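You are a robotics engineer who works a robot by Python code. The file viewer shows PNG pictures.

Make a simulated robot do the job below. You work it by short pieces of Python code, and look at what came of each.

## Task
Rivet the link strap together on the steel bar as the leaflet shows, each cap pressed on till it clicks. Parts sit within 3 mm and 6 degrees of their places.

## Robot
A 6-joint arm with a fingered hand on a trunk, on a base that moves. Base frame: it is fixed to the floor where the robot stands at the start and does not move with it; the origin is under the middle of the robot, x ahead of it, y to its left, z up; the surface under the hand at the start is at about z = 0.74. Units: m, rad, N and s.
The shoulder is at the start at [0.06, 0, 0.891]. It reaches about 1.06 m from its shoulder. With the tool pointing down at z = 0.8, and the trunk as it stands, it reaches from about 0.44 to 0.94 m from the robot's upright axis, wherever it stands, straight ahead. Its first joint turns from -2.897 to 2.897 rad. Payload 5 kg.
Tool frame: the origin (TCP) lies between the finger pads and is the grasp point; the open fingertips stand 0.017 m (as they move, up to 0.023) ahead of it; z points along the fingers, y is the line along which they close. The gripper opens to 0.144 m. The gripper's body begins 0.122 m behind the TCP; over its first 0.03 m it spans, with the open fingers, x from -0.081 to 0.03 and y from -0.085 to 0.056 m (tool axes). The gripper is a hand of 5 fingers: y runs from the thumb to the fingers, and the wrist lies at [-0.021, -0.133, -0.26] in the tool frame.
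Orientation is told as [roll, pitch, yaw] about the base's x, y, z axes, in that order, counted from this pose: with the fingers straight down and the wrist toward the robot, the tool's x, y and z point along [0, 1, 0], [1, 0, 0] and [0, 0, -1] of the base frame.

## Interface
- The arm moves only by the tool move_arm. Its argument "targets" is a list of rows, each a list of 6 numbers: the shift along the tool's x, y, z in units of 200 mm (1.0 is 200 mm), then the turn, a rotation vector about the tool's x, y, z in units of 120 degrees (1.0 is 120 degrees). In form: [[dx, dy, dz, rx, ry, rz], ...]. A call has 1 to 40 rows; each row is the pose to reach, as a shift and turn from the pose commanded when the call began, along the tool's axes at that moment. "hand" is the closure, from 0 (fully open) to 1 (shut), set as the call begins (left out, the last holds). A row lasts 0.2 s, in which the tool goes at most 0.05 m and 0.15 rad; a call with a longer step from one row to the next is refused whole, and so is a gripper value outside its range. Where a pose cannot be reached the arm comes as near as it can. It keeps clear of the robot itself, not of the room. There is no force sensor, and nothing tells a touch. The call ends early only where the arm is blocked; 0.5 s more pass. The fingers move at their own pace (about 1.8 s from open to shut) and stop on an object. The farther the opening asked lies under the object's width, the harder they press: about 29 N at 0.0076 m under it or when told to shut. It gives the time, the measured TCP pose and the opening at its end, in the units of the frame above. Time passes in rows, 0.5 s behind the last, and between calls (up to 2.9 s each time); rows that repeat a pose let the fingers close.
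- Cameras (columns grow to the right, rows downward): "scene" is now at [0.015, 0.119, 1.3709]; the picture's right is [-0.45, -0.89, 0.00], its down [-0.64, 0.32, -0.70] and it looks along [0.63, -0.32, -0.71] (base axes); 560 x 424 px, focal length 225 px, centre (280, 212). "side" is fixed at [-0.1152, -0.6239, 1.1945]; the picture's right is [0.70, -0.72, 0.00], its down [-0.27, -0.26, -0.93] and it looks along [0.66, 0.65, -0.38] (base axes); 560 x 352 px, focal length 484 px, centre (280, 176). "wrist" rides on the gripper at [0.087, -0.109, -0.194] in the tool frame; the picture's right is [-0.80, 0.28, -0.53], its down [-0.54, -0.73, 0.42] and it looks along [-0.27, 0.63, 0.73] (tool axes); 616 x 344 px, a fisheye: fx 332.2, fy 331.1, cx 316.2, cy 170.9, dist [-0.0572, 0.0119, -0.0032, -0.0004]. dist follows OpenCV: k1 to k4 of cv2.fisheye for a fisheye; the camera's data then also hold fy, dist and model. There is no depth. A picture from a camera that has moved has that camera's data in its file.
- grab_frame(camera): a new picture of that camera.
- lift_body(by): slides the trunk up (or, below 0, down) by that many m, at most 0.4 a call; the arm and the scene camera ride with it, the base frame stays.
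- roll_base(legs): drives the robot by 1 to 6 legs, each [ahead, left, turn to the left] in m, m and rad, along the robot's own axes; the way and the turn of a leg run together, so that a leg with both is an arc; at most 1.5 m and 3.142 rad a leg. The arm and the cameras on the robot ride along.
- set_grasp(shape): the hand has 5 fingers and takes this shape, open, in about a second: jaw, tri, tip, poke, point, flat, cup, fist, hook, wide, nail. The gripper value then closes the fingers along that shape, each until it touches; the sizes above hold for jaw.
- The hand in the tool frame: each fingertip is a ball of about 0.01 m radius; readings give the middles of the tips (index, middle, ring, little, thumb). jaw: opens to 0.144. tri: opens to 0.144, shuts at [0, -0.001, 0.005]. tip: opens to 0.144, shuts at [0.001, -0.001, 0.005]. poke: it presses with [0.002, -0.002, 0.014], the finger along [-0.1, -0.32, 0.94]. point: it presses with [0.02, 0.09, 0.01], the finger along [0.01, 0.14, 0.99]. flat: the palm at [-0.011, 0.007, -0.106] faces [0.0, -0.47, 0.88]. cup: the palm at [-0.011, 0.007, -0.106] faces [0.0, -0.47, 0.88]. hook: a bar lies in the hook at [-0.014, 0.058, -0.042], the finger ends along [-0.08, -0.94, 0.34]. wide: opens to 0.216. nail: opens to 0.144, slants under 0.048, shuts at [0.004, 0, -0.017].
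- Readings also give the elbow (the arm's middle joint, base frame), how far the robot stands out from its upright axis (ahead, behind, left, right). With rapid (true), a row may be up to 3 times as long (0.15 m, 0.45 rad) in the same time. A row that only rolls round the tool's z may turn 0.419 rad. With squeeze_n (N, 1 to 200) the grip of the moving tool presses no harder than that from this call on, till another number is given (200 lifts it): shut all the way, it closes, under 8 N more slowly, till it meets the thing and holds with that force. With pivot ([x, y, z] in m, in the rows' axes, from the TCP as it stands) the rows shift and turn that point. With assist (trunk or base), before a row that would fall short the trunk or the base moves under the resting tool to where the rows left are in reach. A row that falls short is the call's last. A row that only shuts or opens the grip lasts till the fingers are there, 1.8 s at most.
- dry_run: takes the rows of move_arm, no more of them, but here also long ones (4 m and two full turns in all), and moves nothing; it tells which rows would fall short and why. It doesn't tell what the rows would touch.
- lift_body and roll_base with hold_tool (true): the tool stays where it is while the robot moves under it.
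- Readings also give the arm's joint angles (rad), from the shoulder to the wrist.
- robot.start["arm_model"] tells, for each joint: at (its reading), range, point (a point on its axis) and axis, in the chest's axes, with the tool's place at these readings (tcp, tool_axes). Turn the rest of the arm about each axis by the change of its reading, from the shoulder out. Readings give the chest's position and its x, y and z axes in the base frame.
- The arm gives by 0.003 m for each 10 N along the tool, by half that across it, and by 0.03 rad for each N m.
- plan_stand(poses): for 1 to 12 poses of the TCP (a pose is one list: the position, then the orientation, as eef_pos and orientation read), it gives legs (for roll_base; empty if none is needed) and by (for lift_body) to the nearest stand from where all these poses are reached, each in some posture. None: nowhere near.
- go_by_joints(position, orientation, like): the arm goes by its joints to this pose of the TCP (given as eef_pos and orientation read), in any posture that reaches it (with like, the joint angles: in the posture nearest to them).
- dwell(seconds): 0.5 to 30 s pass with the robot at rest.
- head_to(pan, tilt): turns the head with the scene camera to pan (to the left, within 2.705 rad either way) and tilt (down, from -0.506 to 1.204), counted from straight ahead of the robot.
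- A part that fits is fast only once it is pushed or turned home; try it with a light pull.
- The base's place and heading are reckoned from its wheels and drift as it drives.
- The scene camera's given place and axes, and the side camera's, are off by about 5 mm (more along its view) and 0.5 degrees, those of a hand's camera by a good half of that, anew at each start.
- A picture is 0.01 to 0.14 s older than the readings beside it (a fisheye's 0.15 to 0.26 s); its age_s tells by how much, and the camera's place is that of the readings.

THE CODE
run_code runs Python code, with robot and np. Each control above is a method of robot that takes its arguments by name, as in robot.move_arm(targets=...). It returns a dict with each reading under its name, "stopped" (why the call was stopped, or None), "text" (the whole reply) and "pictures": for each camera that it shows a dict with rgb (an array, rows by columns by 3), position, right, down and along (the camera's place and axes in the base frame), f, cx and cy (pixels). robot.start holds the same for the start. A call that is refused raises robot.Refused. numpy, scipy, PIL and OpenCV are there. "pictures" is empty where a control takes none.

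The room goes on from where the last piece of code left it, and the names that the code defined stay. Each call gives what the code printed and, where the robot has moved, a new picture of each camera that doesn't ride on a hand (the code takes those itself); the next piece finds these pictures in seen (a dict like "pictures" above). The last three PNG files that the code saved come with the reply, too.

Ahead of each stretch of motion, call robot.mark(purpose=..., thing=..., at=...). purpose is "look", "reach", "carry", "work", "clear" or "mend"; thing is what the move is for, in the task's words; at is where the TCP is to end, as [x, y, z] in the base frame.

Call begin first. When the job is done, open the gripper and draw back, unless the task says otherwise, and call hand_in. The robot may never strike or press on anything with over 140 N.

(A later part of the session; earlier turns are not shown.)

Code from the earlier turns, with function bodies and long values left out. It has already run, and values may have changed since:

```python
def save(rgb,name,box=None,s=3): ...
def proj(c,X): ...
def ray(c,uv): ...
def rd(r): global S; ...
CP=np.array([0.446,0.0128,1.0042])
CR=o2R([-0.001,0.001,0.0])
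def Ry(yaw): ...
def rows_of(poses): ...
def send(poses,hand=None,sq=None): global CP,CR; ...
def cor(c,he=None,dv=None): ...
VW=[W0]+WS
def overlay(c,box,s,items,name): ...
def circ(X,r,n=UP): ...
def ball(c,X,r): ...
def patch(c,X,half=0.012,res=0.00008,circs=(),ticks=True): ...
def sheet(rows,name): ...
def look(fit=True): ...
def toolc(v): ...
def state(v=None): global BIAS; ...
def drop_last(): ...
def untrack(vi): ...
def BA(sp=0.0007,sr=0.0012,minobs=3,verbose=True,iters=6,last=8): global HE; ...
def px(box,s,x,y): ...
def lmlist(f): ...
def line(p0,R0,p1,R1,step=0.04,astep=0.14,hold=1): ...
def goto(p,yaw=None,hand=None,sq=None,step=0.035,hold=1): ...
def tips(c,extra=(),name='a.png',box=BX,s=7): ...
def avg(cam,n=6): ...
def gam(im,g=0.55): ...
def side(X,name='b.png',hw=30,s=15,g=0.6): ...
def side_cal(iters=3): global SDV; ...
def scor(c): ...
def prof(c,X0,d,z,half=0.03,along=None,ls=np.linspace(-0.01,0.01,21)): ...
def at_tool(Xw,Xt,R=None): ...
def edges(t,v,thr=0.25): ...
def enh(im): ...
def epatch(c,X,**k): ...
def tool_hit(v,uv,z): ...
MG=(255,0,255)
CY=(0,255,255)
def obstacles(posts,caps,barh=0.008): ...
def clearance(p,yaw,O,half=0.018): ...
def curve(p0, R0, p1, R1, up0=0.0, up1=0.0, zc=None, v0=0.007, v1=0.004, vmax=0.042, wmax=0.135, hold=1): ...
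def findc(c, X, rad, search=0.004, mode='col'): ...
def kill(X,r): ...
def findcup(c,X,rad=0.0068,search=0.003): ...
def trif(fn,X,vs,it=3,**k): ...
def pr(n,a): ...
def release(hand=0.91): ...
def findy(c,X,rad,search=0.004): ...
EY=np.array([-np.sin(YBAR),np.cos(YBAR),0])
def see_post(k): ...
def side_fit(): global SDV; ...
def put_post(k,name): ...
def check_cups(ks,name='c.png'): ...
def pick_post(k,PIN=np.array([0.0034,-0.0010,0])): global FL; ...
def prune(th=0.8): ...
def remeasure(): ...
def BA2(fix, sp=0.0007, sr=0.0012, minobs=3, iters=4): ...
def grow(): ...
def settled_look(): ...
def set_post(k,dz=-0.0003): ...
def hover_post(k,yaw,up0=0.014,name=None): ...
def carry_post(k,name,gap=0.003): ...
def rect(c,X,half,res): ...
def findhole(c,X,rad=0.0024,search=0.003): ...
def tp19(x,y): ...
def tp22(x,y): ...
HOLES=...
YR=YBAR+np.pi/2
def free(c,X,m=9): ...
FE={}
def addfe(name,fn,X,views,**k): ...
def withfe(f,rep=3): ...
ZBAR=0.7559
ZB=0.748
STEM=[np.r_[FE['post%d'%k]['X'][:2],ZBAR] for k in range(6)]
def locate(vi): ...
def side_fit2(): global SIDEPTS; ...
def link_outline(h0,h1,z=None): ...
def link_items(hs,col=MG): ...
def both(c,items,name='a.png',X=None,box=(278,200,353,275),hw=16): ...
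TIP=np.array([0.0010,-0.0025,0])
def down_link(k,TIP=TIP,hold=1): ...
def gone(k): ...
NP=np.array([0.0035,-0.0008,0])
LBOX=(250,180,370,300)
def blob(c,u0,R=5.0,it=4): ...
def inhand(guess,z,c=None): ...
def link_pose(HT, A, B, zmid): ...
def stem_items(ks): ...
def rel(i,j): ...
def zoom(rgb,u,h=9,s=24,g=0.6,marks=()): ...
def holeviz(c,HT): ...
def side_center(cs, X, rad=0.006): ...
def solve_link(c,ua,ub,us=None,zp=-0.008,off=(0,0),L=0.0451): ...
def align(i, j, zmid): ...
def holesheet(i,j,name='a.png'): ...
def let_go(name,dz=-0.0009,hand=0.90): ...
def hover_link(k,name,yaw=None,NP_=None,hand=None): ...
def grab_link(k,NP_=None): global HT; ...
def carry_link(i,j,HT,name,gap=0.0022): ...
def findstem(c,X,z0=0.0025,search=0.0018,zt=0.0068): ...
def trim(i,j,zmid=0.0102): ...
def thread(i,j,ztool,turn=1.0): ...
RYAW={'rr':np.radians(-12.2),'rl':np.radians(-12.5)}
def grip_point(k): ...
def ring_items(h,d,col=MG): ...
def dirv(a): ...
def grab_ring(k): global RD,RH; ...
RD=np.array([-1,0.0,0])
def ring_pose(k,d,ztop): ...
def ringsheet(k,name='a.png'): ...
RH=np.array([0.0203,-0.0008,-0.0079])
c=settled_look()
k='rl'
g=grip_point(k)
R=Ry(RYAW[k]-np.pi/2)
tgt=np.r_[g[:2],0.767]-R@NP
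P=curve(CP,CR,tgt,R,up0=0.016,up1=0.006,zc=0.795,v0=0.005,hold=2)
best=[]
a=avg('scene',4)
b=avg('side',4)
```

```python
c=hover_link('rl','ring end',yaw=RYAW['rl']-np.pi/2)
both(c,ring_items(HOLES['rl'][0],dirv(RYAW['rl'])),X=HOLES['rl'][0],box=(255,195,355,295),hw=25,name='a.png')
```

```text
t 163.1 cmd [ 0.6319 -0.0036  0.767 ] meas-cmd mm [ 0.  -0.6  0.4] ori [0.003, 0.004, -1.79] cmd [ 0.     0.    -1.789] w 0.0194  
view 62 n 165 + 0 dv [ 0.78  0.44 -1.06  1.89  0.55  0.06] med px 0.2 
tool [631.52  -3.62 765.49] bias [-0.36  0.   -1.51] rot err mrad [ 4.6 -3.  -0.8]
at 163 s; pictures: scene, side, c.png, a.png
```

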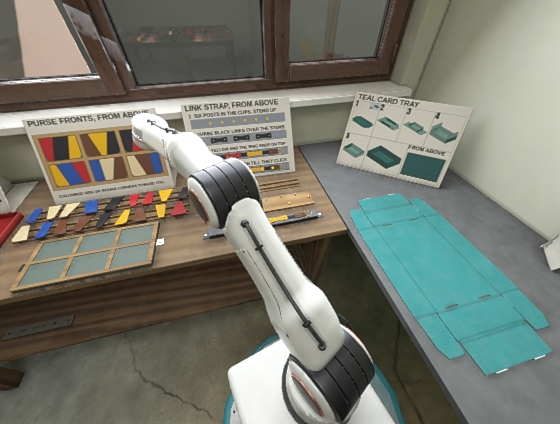

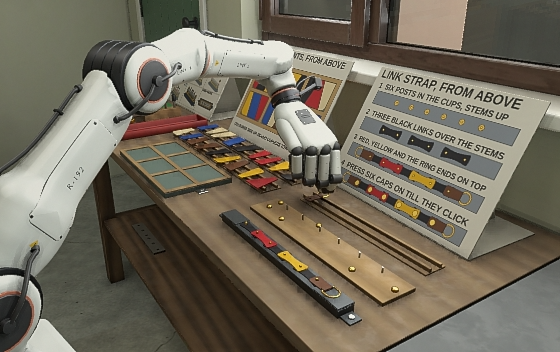

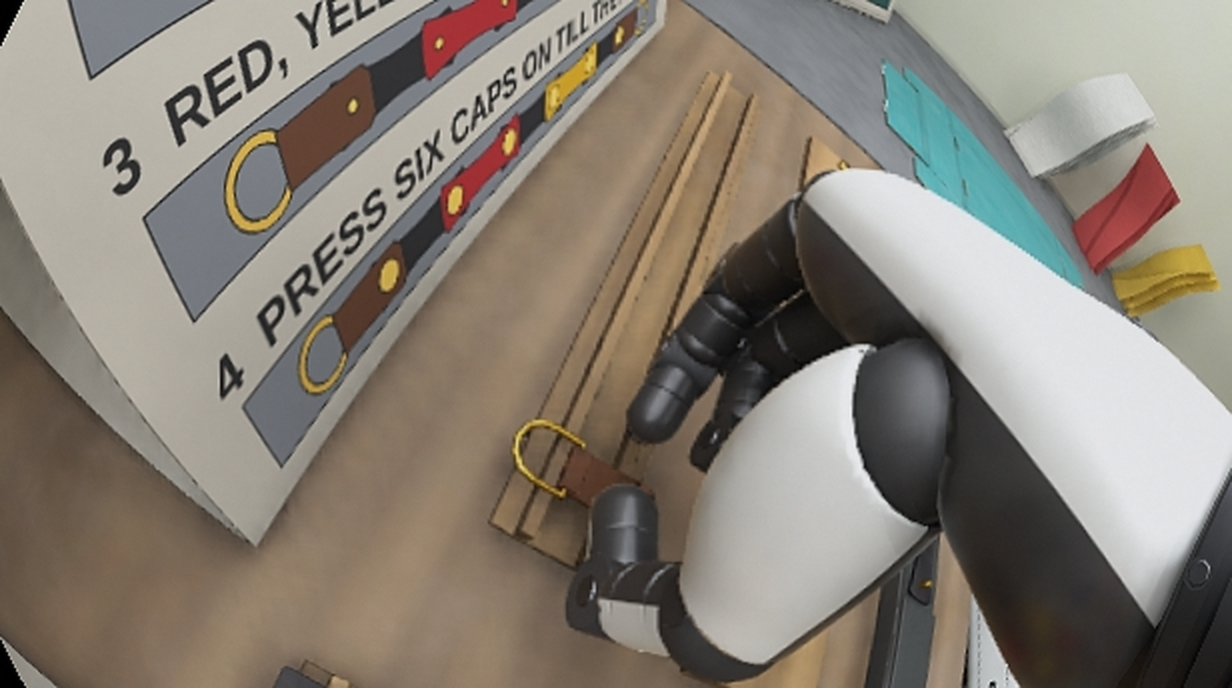

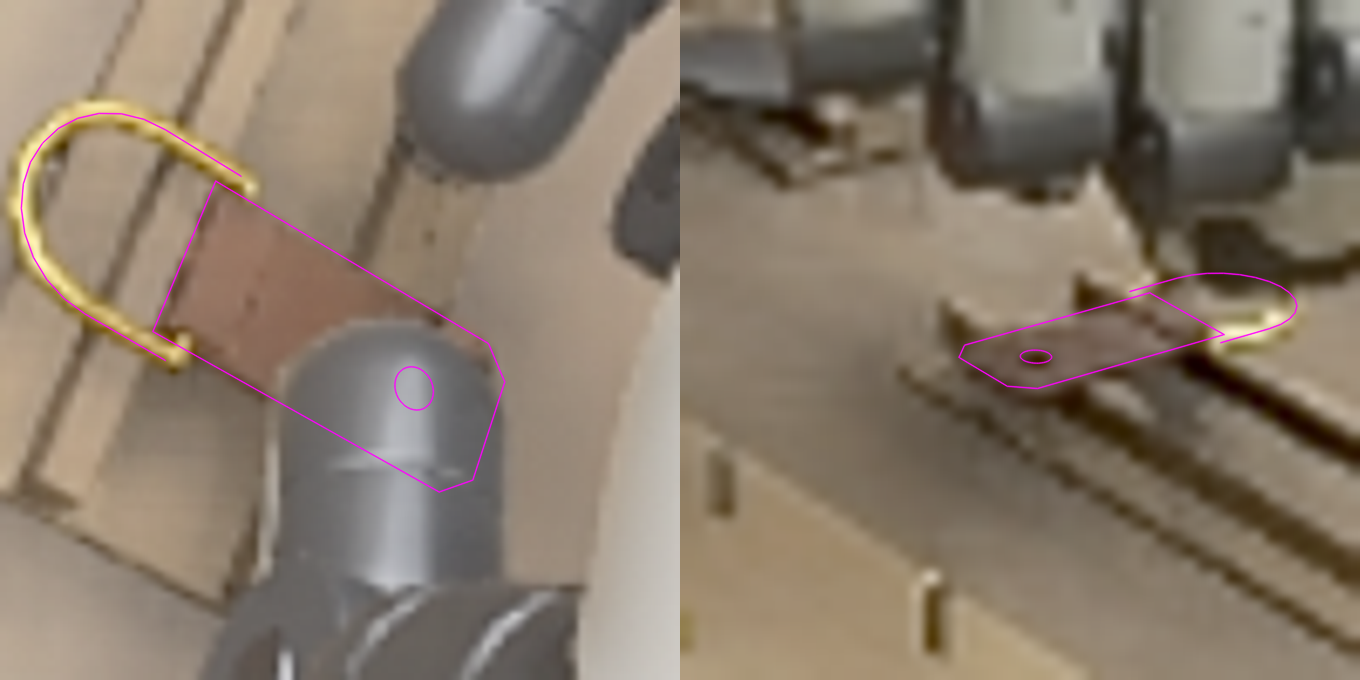

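```python
def grip_point(k):
    h=HOLES[k][0]; d=np.array([np.cos(RYAW[k]),np.sin(RYAW[k]),0]); return h+d*0.018
grab_ring('rl')
```

```text
tool [631.52  -3.62 765.49] bias [-0.36  0.   -1.51] rot err mrad [ 4.6 -3.  -0.8]
t 164.2 cmd [ 0.6342 -0.0041  0.7462] meas-cmd mm [1.5 0.4 0.6] ori [0.001, 0.002, -1.79] cmd [ 0.     0.    -1.789] w 0.0194  
t 165.3 cmd [ 0.6342 -0.0041  0.7462] meas-cmd mm [1.1 0.7 0.1] ori [0.001, 0.002, -1.79] cmd [ 0.     0.    -1.789] w 0.0123  
[0.0049, 0.0159, -0.0162] [0.0028, -0.0197, -0.0177]
view 63 n 153 + 0 dv [-0.3  -0.95  0.31  1.23  0.9  -0.42] med px 0.2 
tool [633.9   -4.33 746.  ] bias [-0.29 -0.27 -0.21] rot err mrad [ 3.2 -1.  -0.3]
hole in tool [-14.63  -1.08  -8.4 ] [ 1. -0.  0.]
at 165 s; pictures: scene, side, a.png
```

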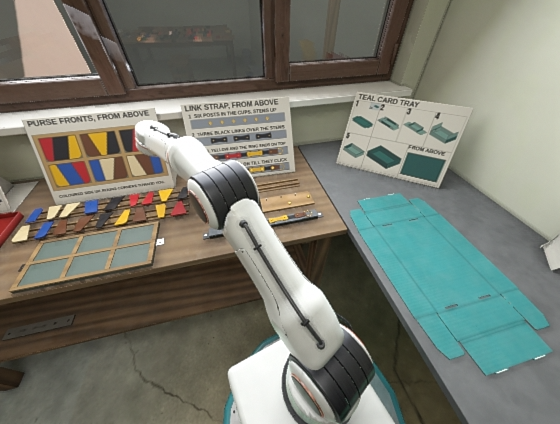

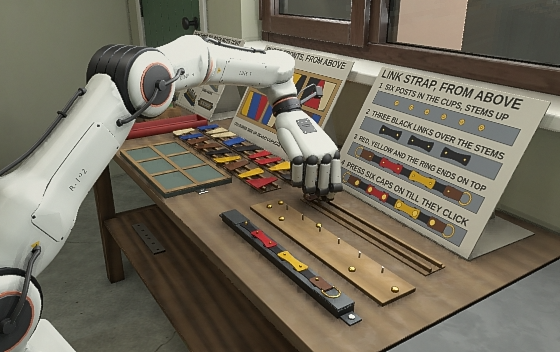

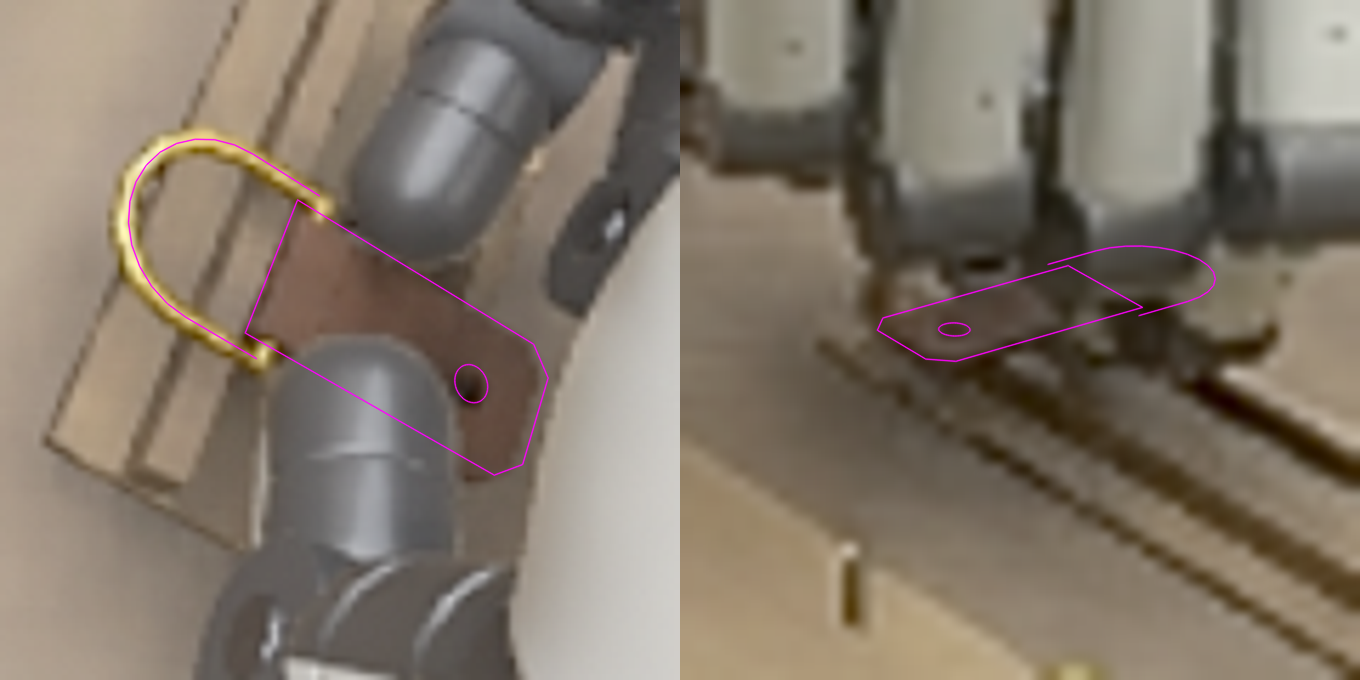

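```python
tgt,yaw=ring_pose(0,EY,ZBAR+0.005); print(tgt,np.degrees(yaw))
robot.mark(purpose='carry',thing='ring end',at=[float(x) for x in tgt])
send([(CP+[0,0,z],CR) for z in (0.005,0.013,0.021,0.023)])
c=settled_look(); tp,tR=state(); W=tp+tR@RH
both(c,ring_items(W,tR@RD),X=W,box=(262,190,352,280),hw=25,name='a.png')
wa=avg('wrist',8)['rgb']; cc=cor(c)
sheet([[zoom(wa,proj(cc,W),g=0.45,marks=[(proj(cc,circ(W,0.0024)),MG)])]],'b.png')
```

```text
[0.43983734 0.01764163 0.75249907] -13.056555207973004
t 166.5 cmd [ 0.6342 -0.0041  0.7692] meas-cmd mm [-0.7 -0.2  0.7] ori [0.001, 0.002, -1.79] cmd [ 0.     0.    -1.789] w 0.0122  
view 64 n 191 + 0 dv [-0.84 -0.31 -1.3   1.92  1.67 -0.93] med px 0.22 
tool [632.73  -4.89 768.64] bias [-1.45 -0.83 -0.57] rot err mrad [ 4.2 -1.6  0.4]
at 166 s; pictures: scene, side, a.png, b.png
```

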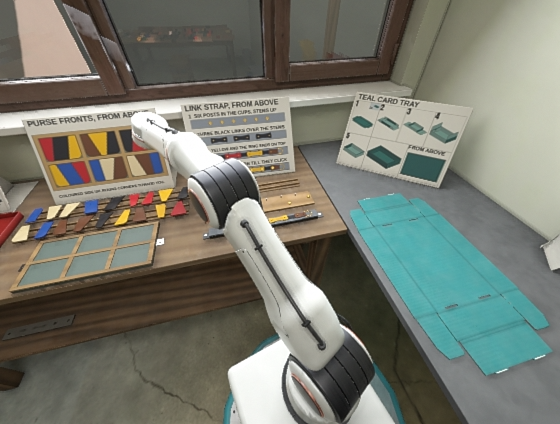

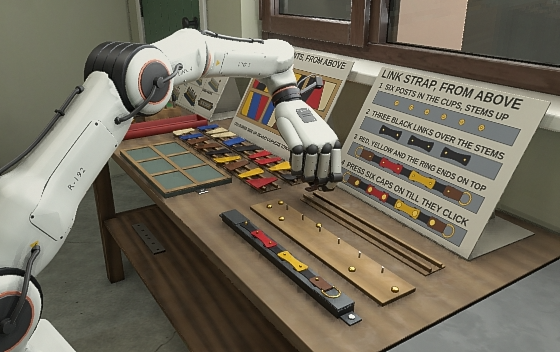

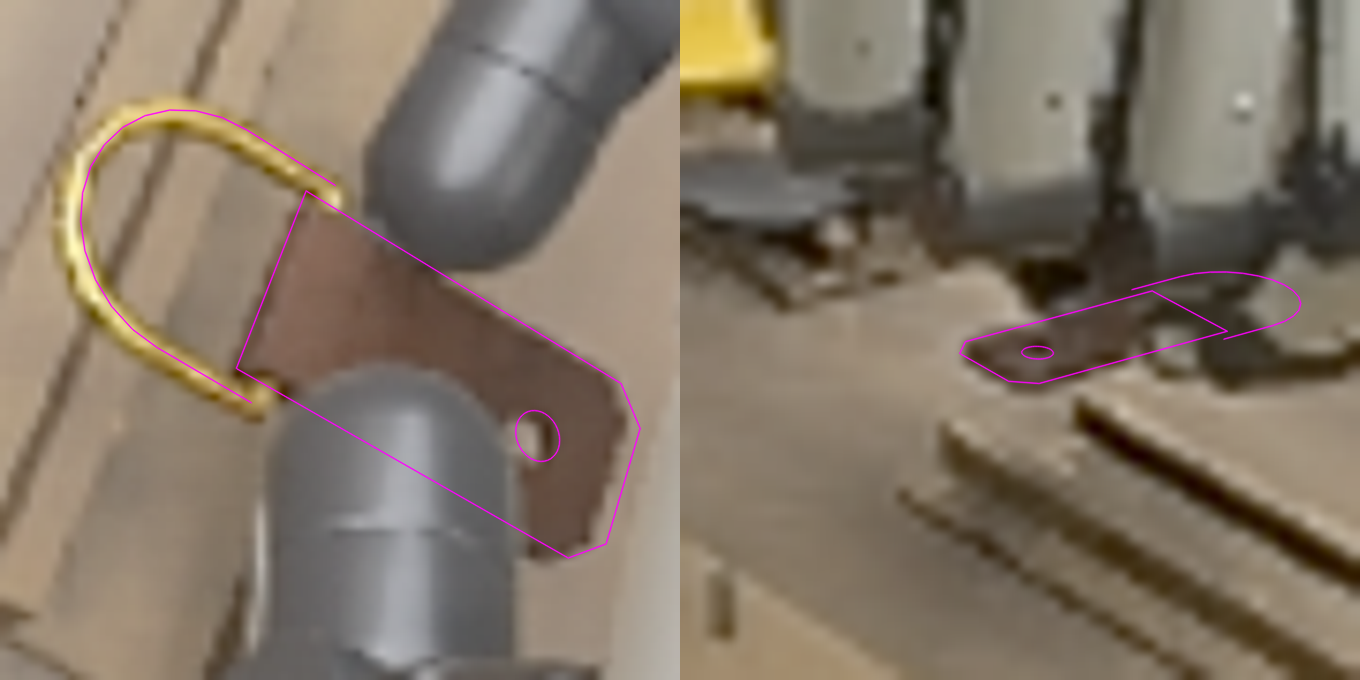

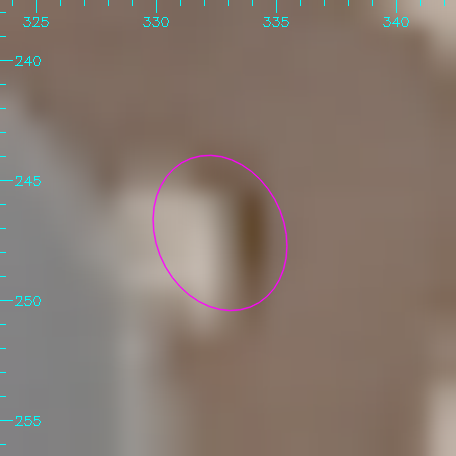

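```python
print(tool_hit(VW[-1],(331.7,247.3),-0.008),tool_hit(VW[-1],(331.7,247.3),-0.0084))
RH=tool_hit(VW[-1],(331.7,247.3),-0.0082)
tgt,yaw=ring_pose(0,EY,ZBAR+0.0135)
send(curve(CP,CR,tgt+[0.0008,-0.0003,0.0005],Ry(yaw),up0=0.0,up1=0.010,zc=0.785,v0=0.010,hold=2))
c=settled_look(); state(); ringsheet(0)
```

```text
[-0.01411178 -0.00132257 -0.008     ] [-0.01389839 -0.00155382 -0.0084    ]
t 170.5 cmd [0.4409 0.0167 0.7617] meas-cmd mm [-0.5 -0.4  0. ] ori [0.005, 0.002, -0.231] cmd [ 0.     0.    -0.228] w 0.0111  
view 65 n 318 + 2 dv [ 0.54 -0.29  0.33 -1.44  0.48  1.02] med px 0.05 0.07
tool [441.6   16.05 761.64] bias [ 0.75 -0.6  -0.06] rot err mrad [ 4.2  1.3 -1.7]
hole top-stem [ 1.54 -0.93 13.89] yaw err deg 0.1
at 170 s; pictures: scene, side, a.png, b.png
```

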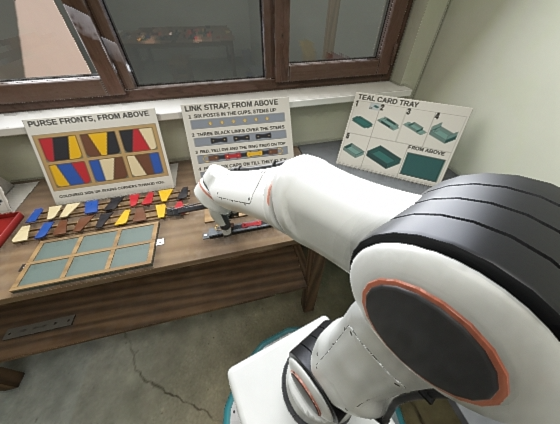

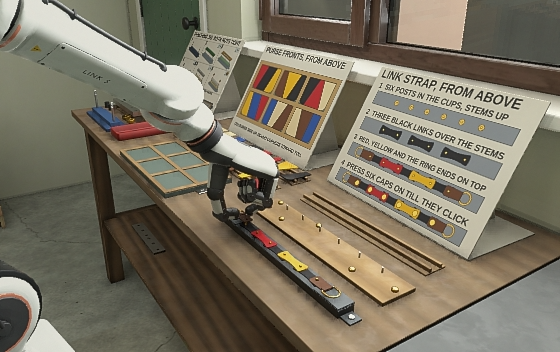

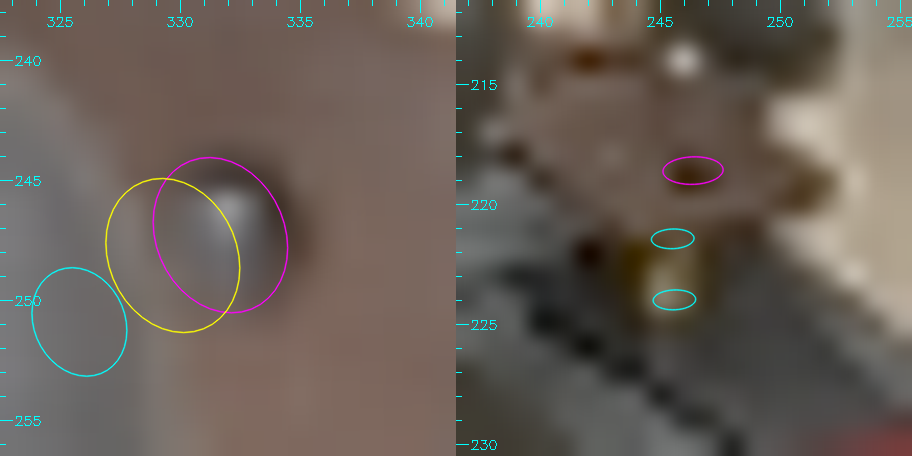

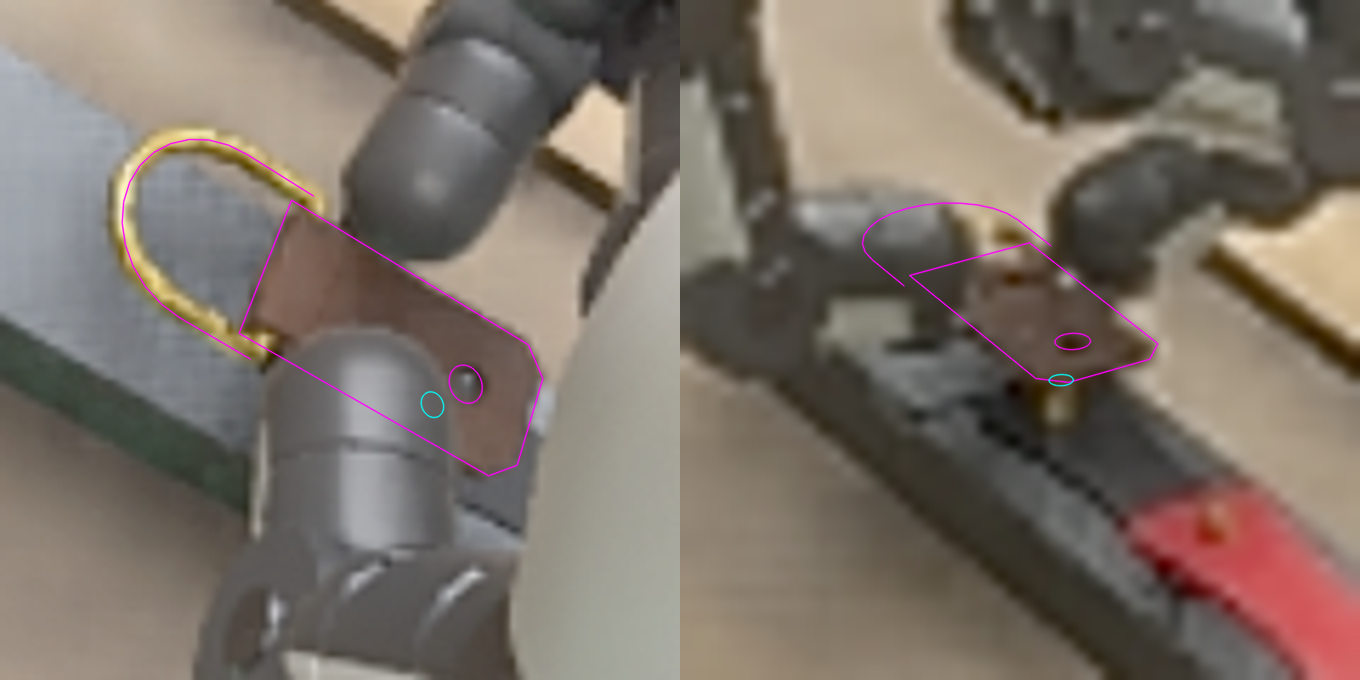

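```python
tp,tR=state(); d=STEM[0]+[0,0,0.0112]-(tp+tR@RH); print(d*1000)
p0=CP.copy(); send([(p0+d*[1,1,0.5],CR),(p0+d,CR),(p0+d,CR)])
c=settled_look(); state(); ringsheet(0)
```

```text
tool [441.6   16.05 761.64] bias [ 0.75 -0.6  -0.06] rot err mrad [ 4.2  1.3 -1.7]
[-1.53785112  0.93037635 -2.69117735]
t 171.1 cmd [0.4393 0.0176 0.759 ] meas-cmd mm [1.4 0.9 0.4] ori [0.005, 0.0, -0.231] cmd [ 0.     0.    -0.228] w 0.0111  
view 66 n 330 + 2 dv [ 0.33 -1.59  1.03 -0.12  0.48  0.31] med px 0.05 0.22
tool [439.35  16.93 759.7 ] bias [ 0.04 -0.65  0.69] rot err mrad [ 3.   1.  -1.6]
hole top-stem [-0.71 -0.04 11.96] yaw err deg 0.09
at 171 s; pictures: scene, side, a.png, b.png
```

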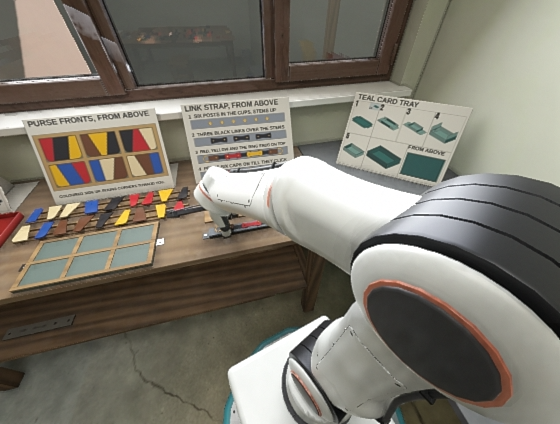

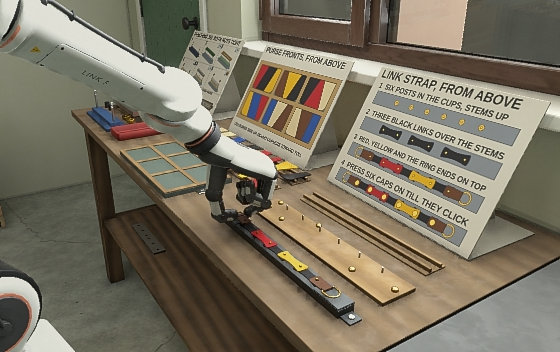

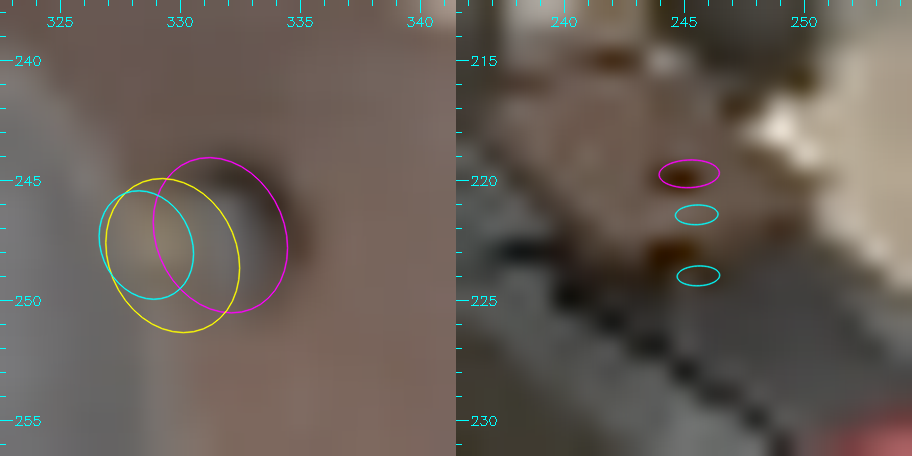

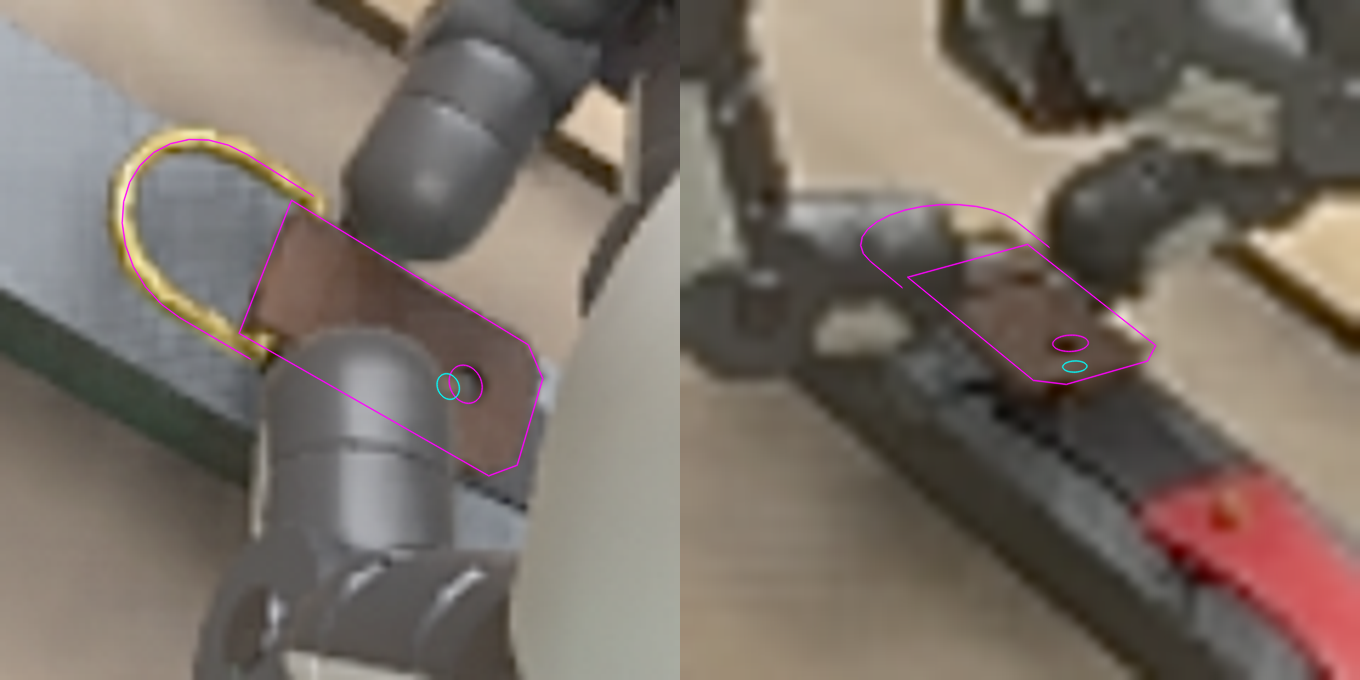

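```python
tp,tR=state(); d=np.array([0.0005,0.0001,0.7547-tp[2]])
p0=CP.copy(); send([(p0+d*[1,1,0.3],CR),(p0+d*[1,1,0.65],CR),(p0+d,CR),(p0+d,CR)])
c=settled_look(); state(); ringsheet(0)
```

```text
tool [439.35  16.93 759.7 ] bias [ 0.04 -0.65  0.69] rot err mrad [ 3.   1.  -1.6]
t 172.2 cmd [0.4398 0.0177 0.754 ] meas-cmd mm [1.  0.  0.1] ori [0.007, 0.002, -0.231] cmd [ 0.     0.    -0.228] w 0.0112  
view 67 n 329 + 2 dv [ 0.12 -0.6  -0.13 -1.28  1.57  0.53] med px 0.05 0.21
tool [440.41  17.6  753.81] bias [ 0.59 -0.08 -0.2 ] rot err mrad [ 3.8  1.4 -1.3]
hole top-stem [0.35 0.62 6.07] yaw err deg 0.07
at 172 s; pictures: scene, side, a.png, b.png
```

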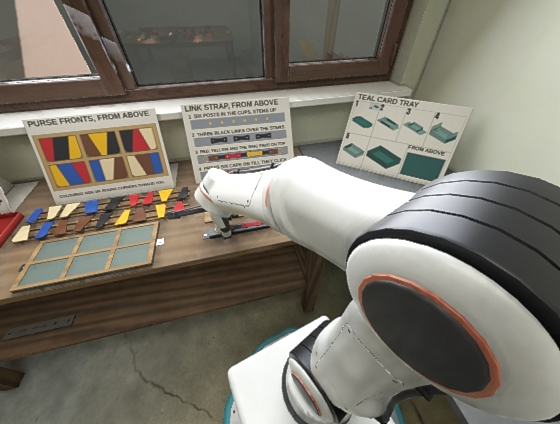

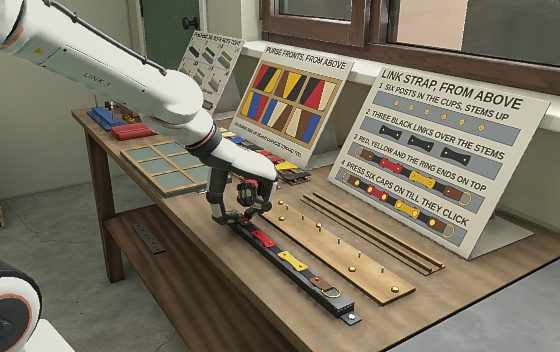

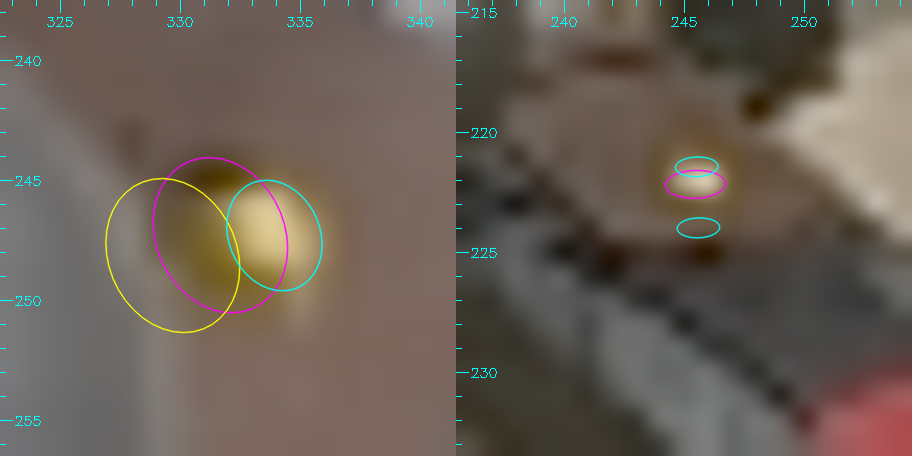

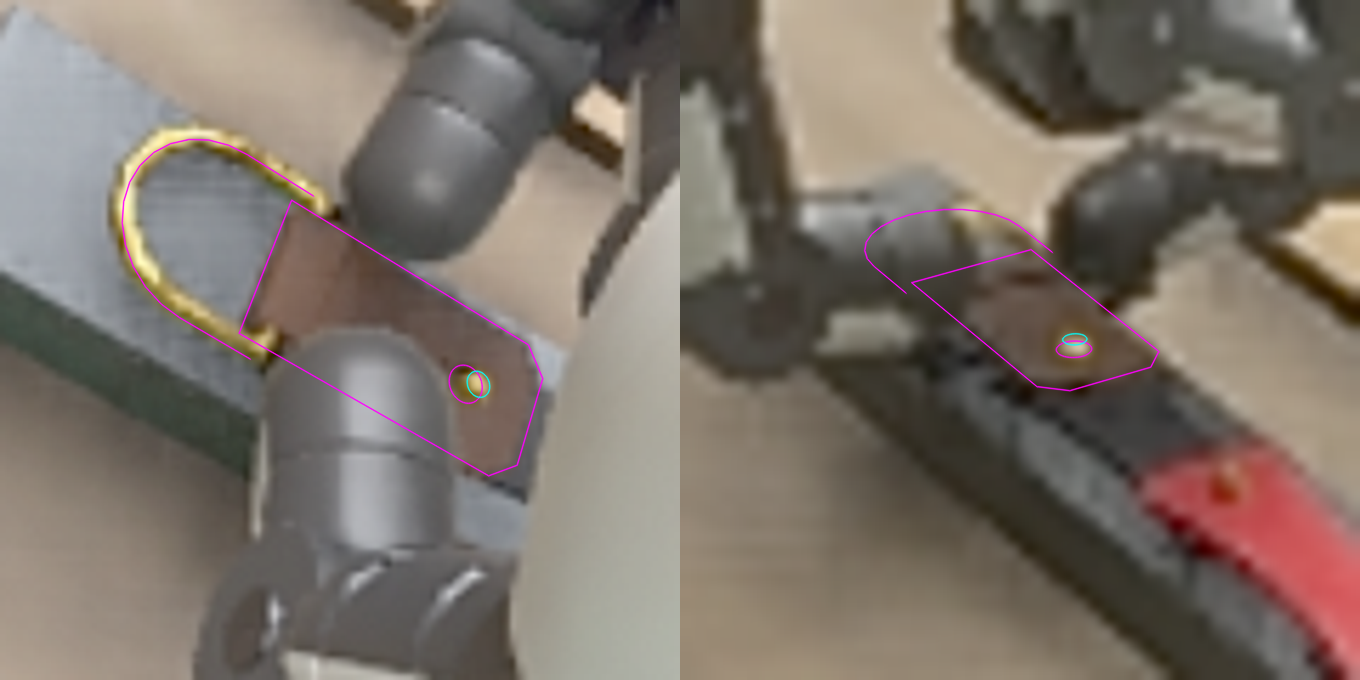

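```python
let_go('ring end',dz=0.0003,hand=0.88)
c=settled_look(); state()
both(c,ring_items(STEM[0]+[0,0,0.005],EY)+stem_items((0,))[:1],box=LBOX,hw=25,name='b.png')
for k in range(1,7):
    f=FE['cap%d'%k]; print(k,{a:(np.round(b,4) if isinstance(b,np.ndarray) else (len(b) if hasattr(b,'__len__') else b)) for a,b in f.items()})
# nearest earlier views of each cap
rows=[]
for k in range(1,7):
    X=FE['cap%d'%k]['X']; L=[]
    for i,v in enumerate(VW):
        cc=cor(v); u=proj(cc,X)
        if 15<u[0]<600 and 15<u[1]<330:
            p=v['rgb'][int(round(u[1]))-2:int(round(u[1]))+3,int(round(u[0]))-2:int(round(u[0]))+3].reshape(-1,3).mean(0)
            if p[0]-p[2]>55: L.append((np.linalg.norm(cc['position']-X),i,u))
    L.sort(key=lambda x:x[0]); print(k,[(round(a,3),i) for a,i,u in L[:8]])
    rows.append([zoom(VW[i]['rgb'],u,h=14,s=8,g=0.9) for a,i,u in (L[:4]+L[:1]*4)[:4]])
sheet([rows[0]+rows[1][:2],rows[2]+rows[1][2:],rows[3]+rows[5][:2],rows[4]+rows[5][2:]],'a.png')
```

```text
t 173.5 cmd [0.4398 0.0177 0.7543] meas-cmd mm [ 0.9  0.8 -0.3] ori [0.007, 0.0, -0.231] cmd [ 0.     0.    -0.228] w 0.0184  
view 68 n 332 + 2 dv [0.76 1.2  0.46 0.91 0.   0.04] med px 0.05 0.06
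tool [440.68  17.85 753.3 ] bias [ 0.87  0.17 -1.02] rot err mrad [ 4.2  1.  -1.6]
1 {'X': array([0.5651, 0.0362, 0.7493]), 'n': array([0., 0., 1.]), 'ref': 1, 'o': 22, 'fn': <function findc at 0x7fe1291932e0>, 'k': 1, 'sd': array([0.0001, 0.0001, 0.0001]), 'name': 4, 'dead': True}
2 {'X': array([0.535 , 0.0408, 0.7494]), 'n': array([0., 0., 1.]), 'ref': 1, 'o': 21, 'fn': <function findc at 0x7fe1291932e0>, 'k': 1, 'sd': array([0.0001, 0.0001, 0.0001]), 'name': 4, 'dead': True}
3 {'X': array([ 0.512 , -0.0174,  0.7491]), 'n': array([0., 0., 1.]), 'ref': 1, 'o': 17, 'fn': <function findc at 0x7fe1291932e0>, 'k': 1, 'sd': array([0.0001, 0.0001, 0.0001]), 'name': 4, 'dead': True}
4 {'X': array([ 0.5423, -0.0893,  0.749 ]), 'n': array([0., 0., 1.]), 'ref': 16, 'o': 13, 'fn': <function findc at 0x7fe1291932e0>, 'k': 1, 'sd': array([0.0001, 0.0001, 0.0001]), 'name': 4, 'dead': True}
5 {'X': array([ 0.4619, -0.2285,  0.7496]), 'n': array([0., 0., 1.]), 'ref': 22, 'o': 5, 'fn': <function findc at 0x7fe1291932e0>, 'k': 1, 'sd': array([0.0001, 0.0001, 0.0001]), 'name': 4, 'dead': True}
Traceback (most recent call last):
  File "code107", line 5, in <module>
    f=FE['cap%d'%k]; print(k,{a:(np.round(b,4) if isinstance(b,np.ndarray) else (len(b) if hasattr(b,'__len__') else b)) for a,b in f.items()})
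      ~~^^^^^^^^^^^
KeyError: 'cap6'
at 174 s; pictures: scene, side, b.png
```

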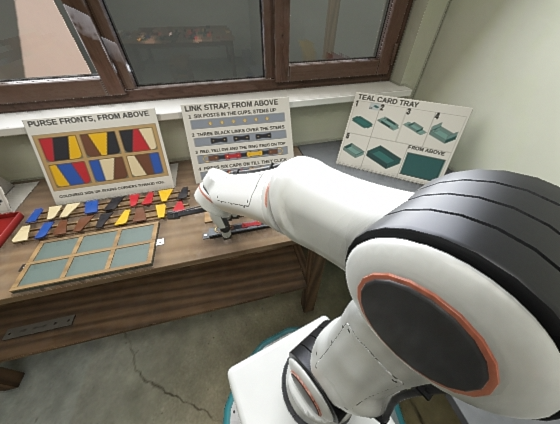

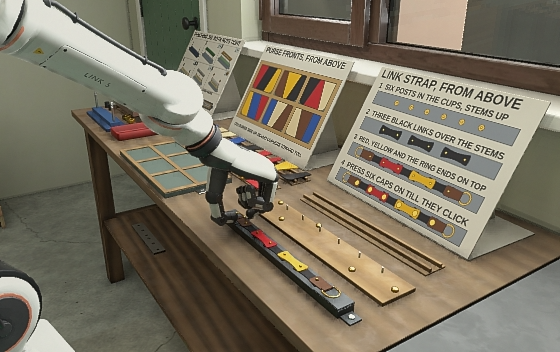

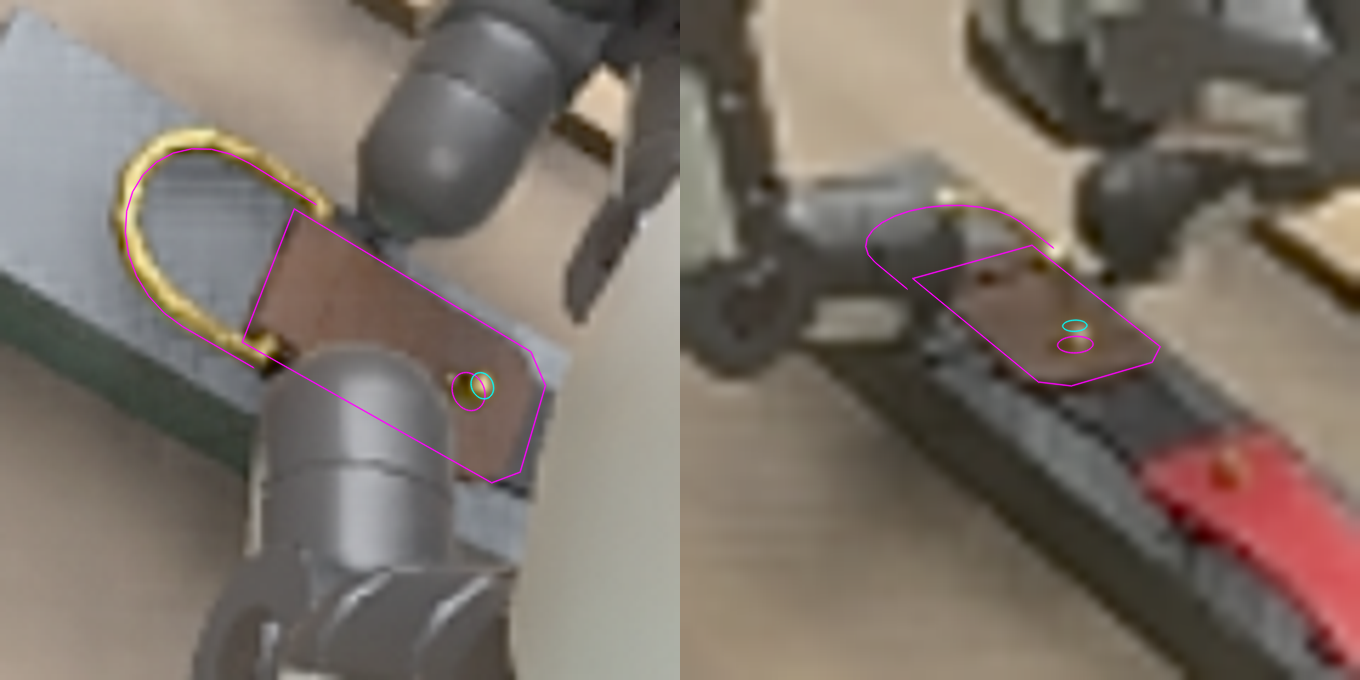

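```python
CAPS={k:FE['cap%d'%k]['X'].copy() for k in range(1,6)}; CAPS[6]=np.array([0.4621,-0.3097,0.7493])
rows=[]
for k in range(1,7):
    X=CAPS[k]; L=[]
    for i,v in enumerate(VW):
        cc=cor(v); u=proj(cc,X)
        if 15<u[0]<600 and 15<u[1]<330:
            p=v['rgb'][int(round(u[1]))-2:int(round(u[1]))+3,int(round(u[0]))-2:int(round(u[0]))+3].reshape(-1,3).mean(0)
            if p[0]-p[2]>55: L.append((np.linalg.norm(cc['position']-X),i,u))
    L.sort(key=lambda x:x[0]); print(k,[(round(float(a),3),i) for a,i,u in L[:8]])
    rows.append([zoom(VW[i]['rgb'],u,h=14,s=8,g=0.9,marks=[(proj(cor(VW[i]),circ(X,0.0065)),MG)]) for a,i,u in (L[:4]+L[:1]*4)[:4]])
sheet([rows[0]+rows[1][:2],rows[2]+rows[1][2:],rows[3]+rows[5][:2],rows[4]+rows[5][2:]],'a.png')
cs=scor(avg('side',12))
sheet([[zoom(cs['rgb'],proj(cs,CAPS[k]),h=8,s=24,g=0.9,marks=[(proj(cs,circ(CAPS[k],0.0065)),MG),(proj(cs,circ(np.r_[CAPS[k][:2],ZB],0.0065)),CY)]) for k in ks] for ks in ((1,2,3),(4,5,6))],'b.png')
```

```text
1 [(0.249, 7), (0.249, 6), (0.254, 17), (0.255, 5), (0.257, 4), (0.262, 39), (0.271, 8), (0.275, 13)]
2 [(0.232, 7), (0.232, 6), (0.238, 5), (0.239, 17), (0.241, 4), (0.255, 8), (0.257, 13), (0.26, 20)]
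3 [(0.215, 17), (0.226, 39), (0.228, 20), (0.232, 13), (0.243, 16), (0.243, 38), (0.248, 7), (0.248, 6)]
4 [(0.198, 39), (0.216, 33), (0.217, 38), (0.218, 23), (0.235, 17), (0.235, 32), (0.24, 34), (0.24, 20)]
5 [(0.198, 53), (0.209, 30), (0.212, 29), (0.213, 26), (0.214, 23), (0.218, 52), (0.235, 31), (0.236, 25)]
6 [(0.204, 57), (0.224, 58), (0.224, 56), (0.517, 63), (0.537, 2)]
at 174 s; pictures: a.png, b.png
```

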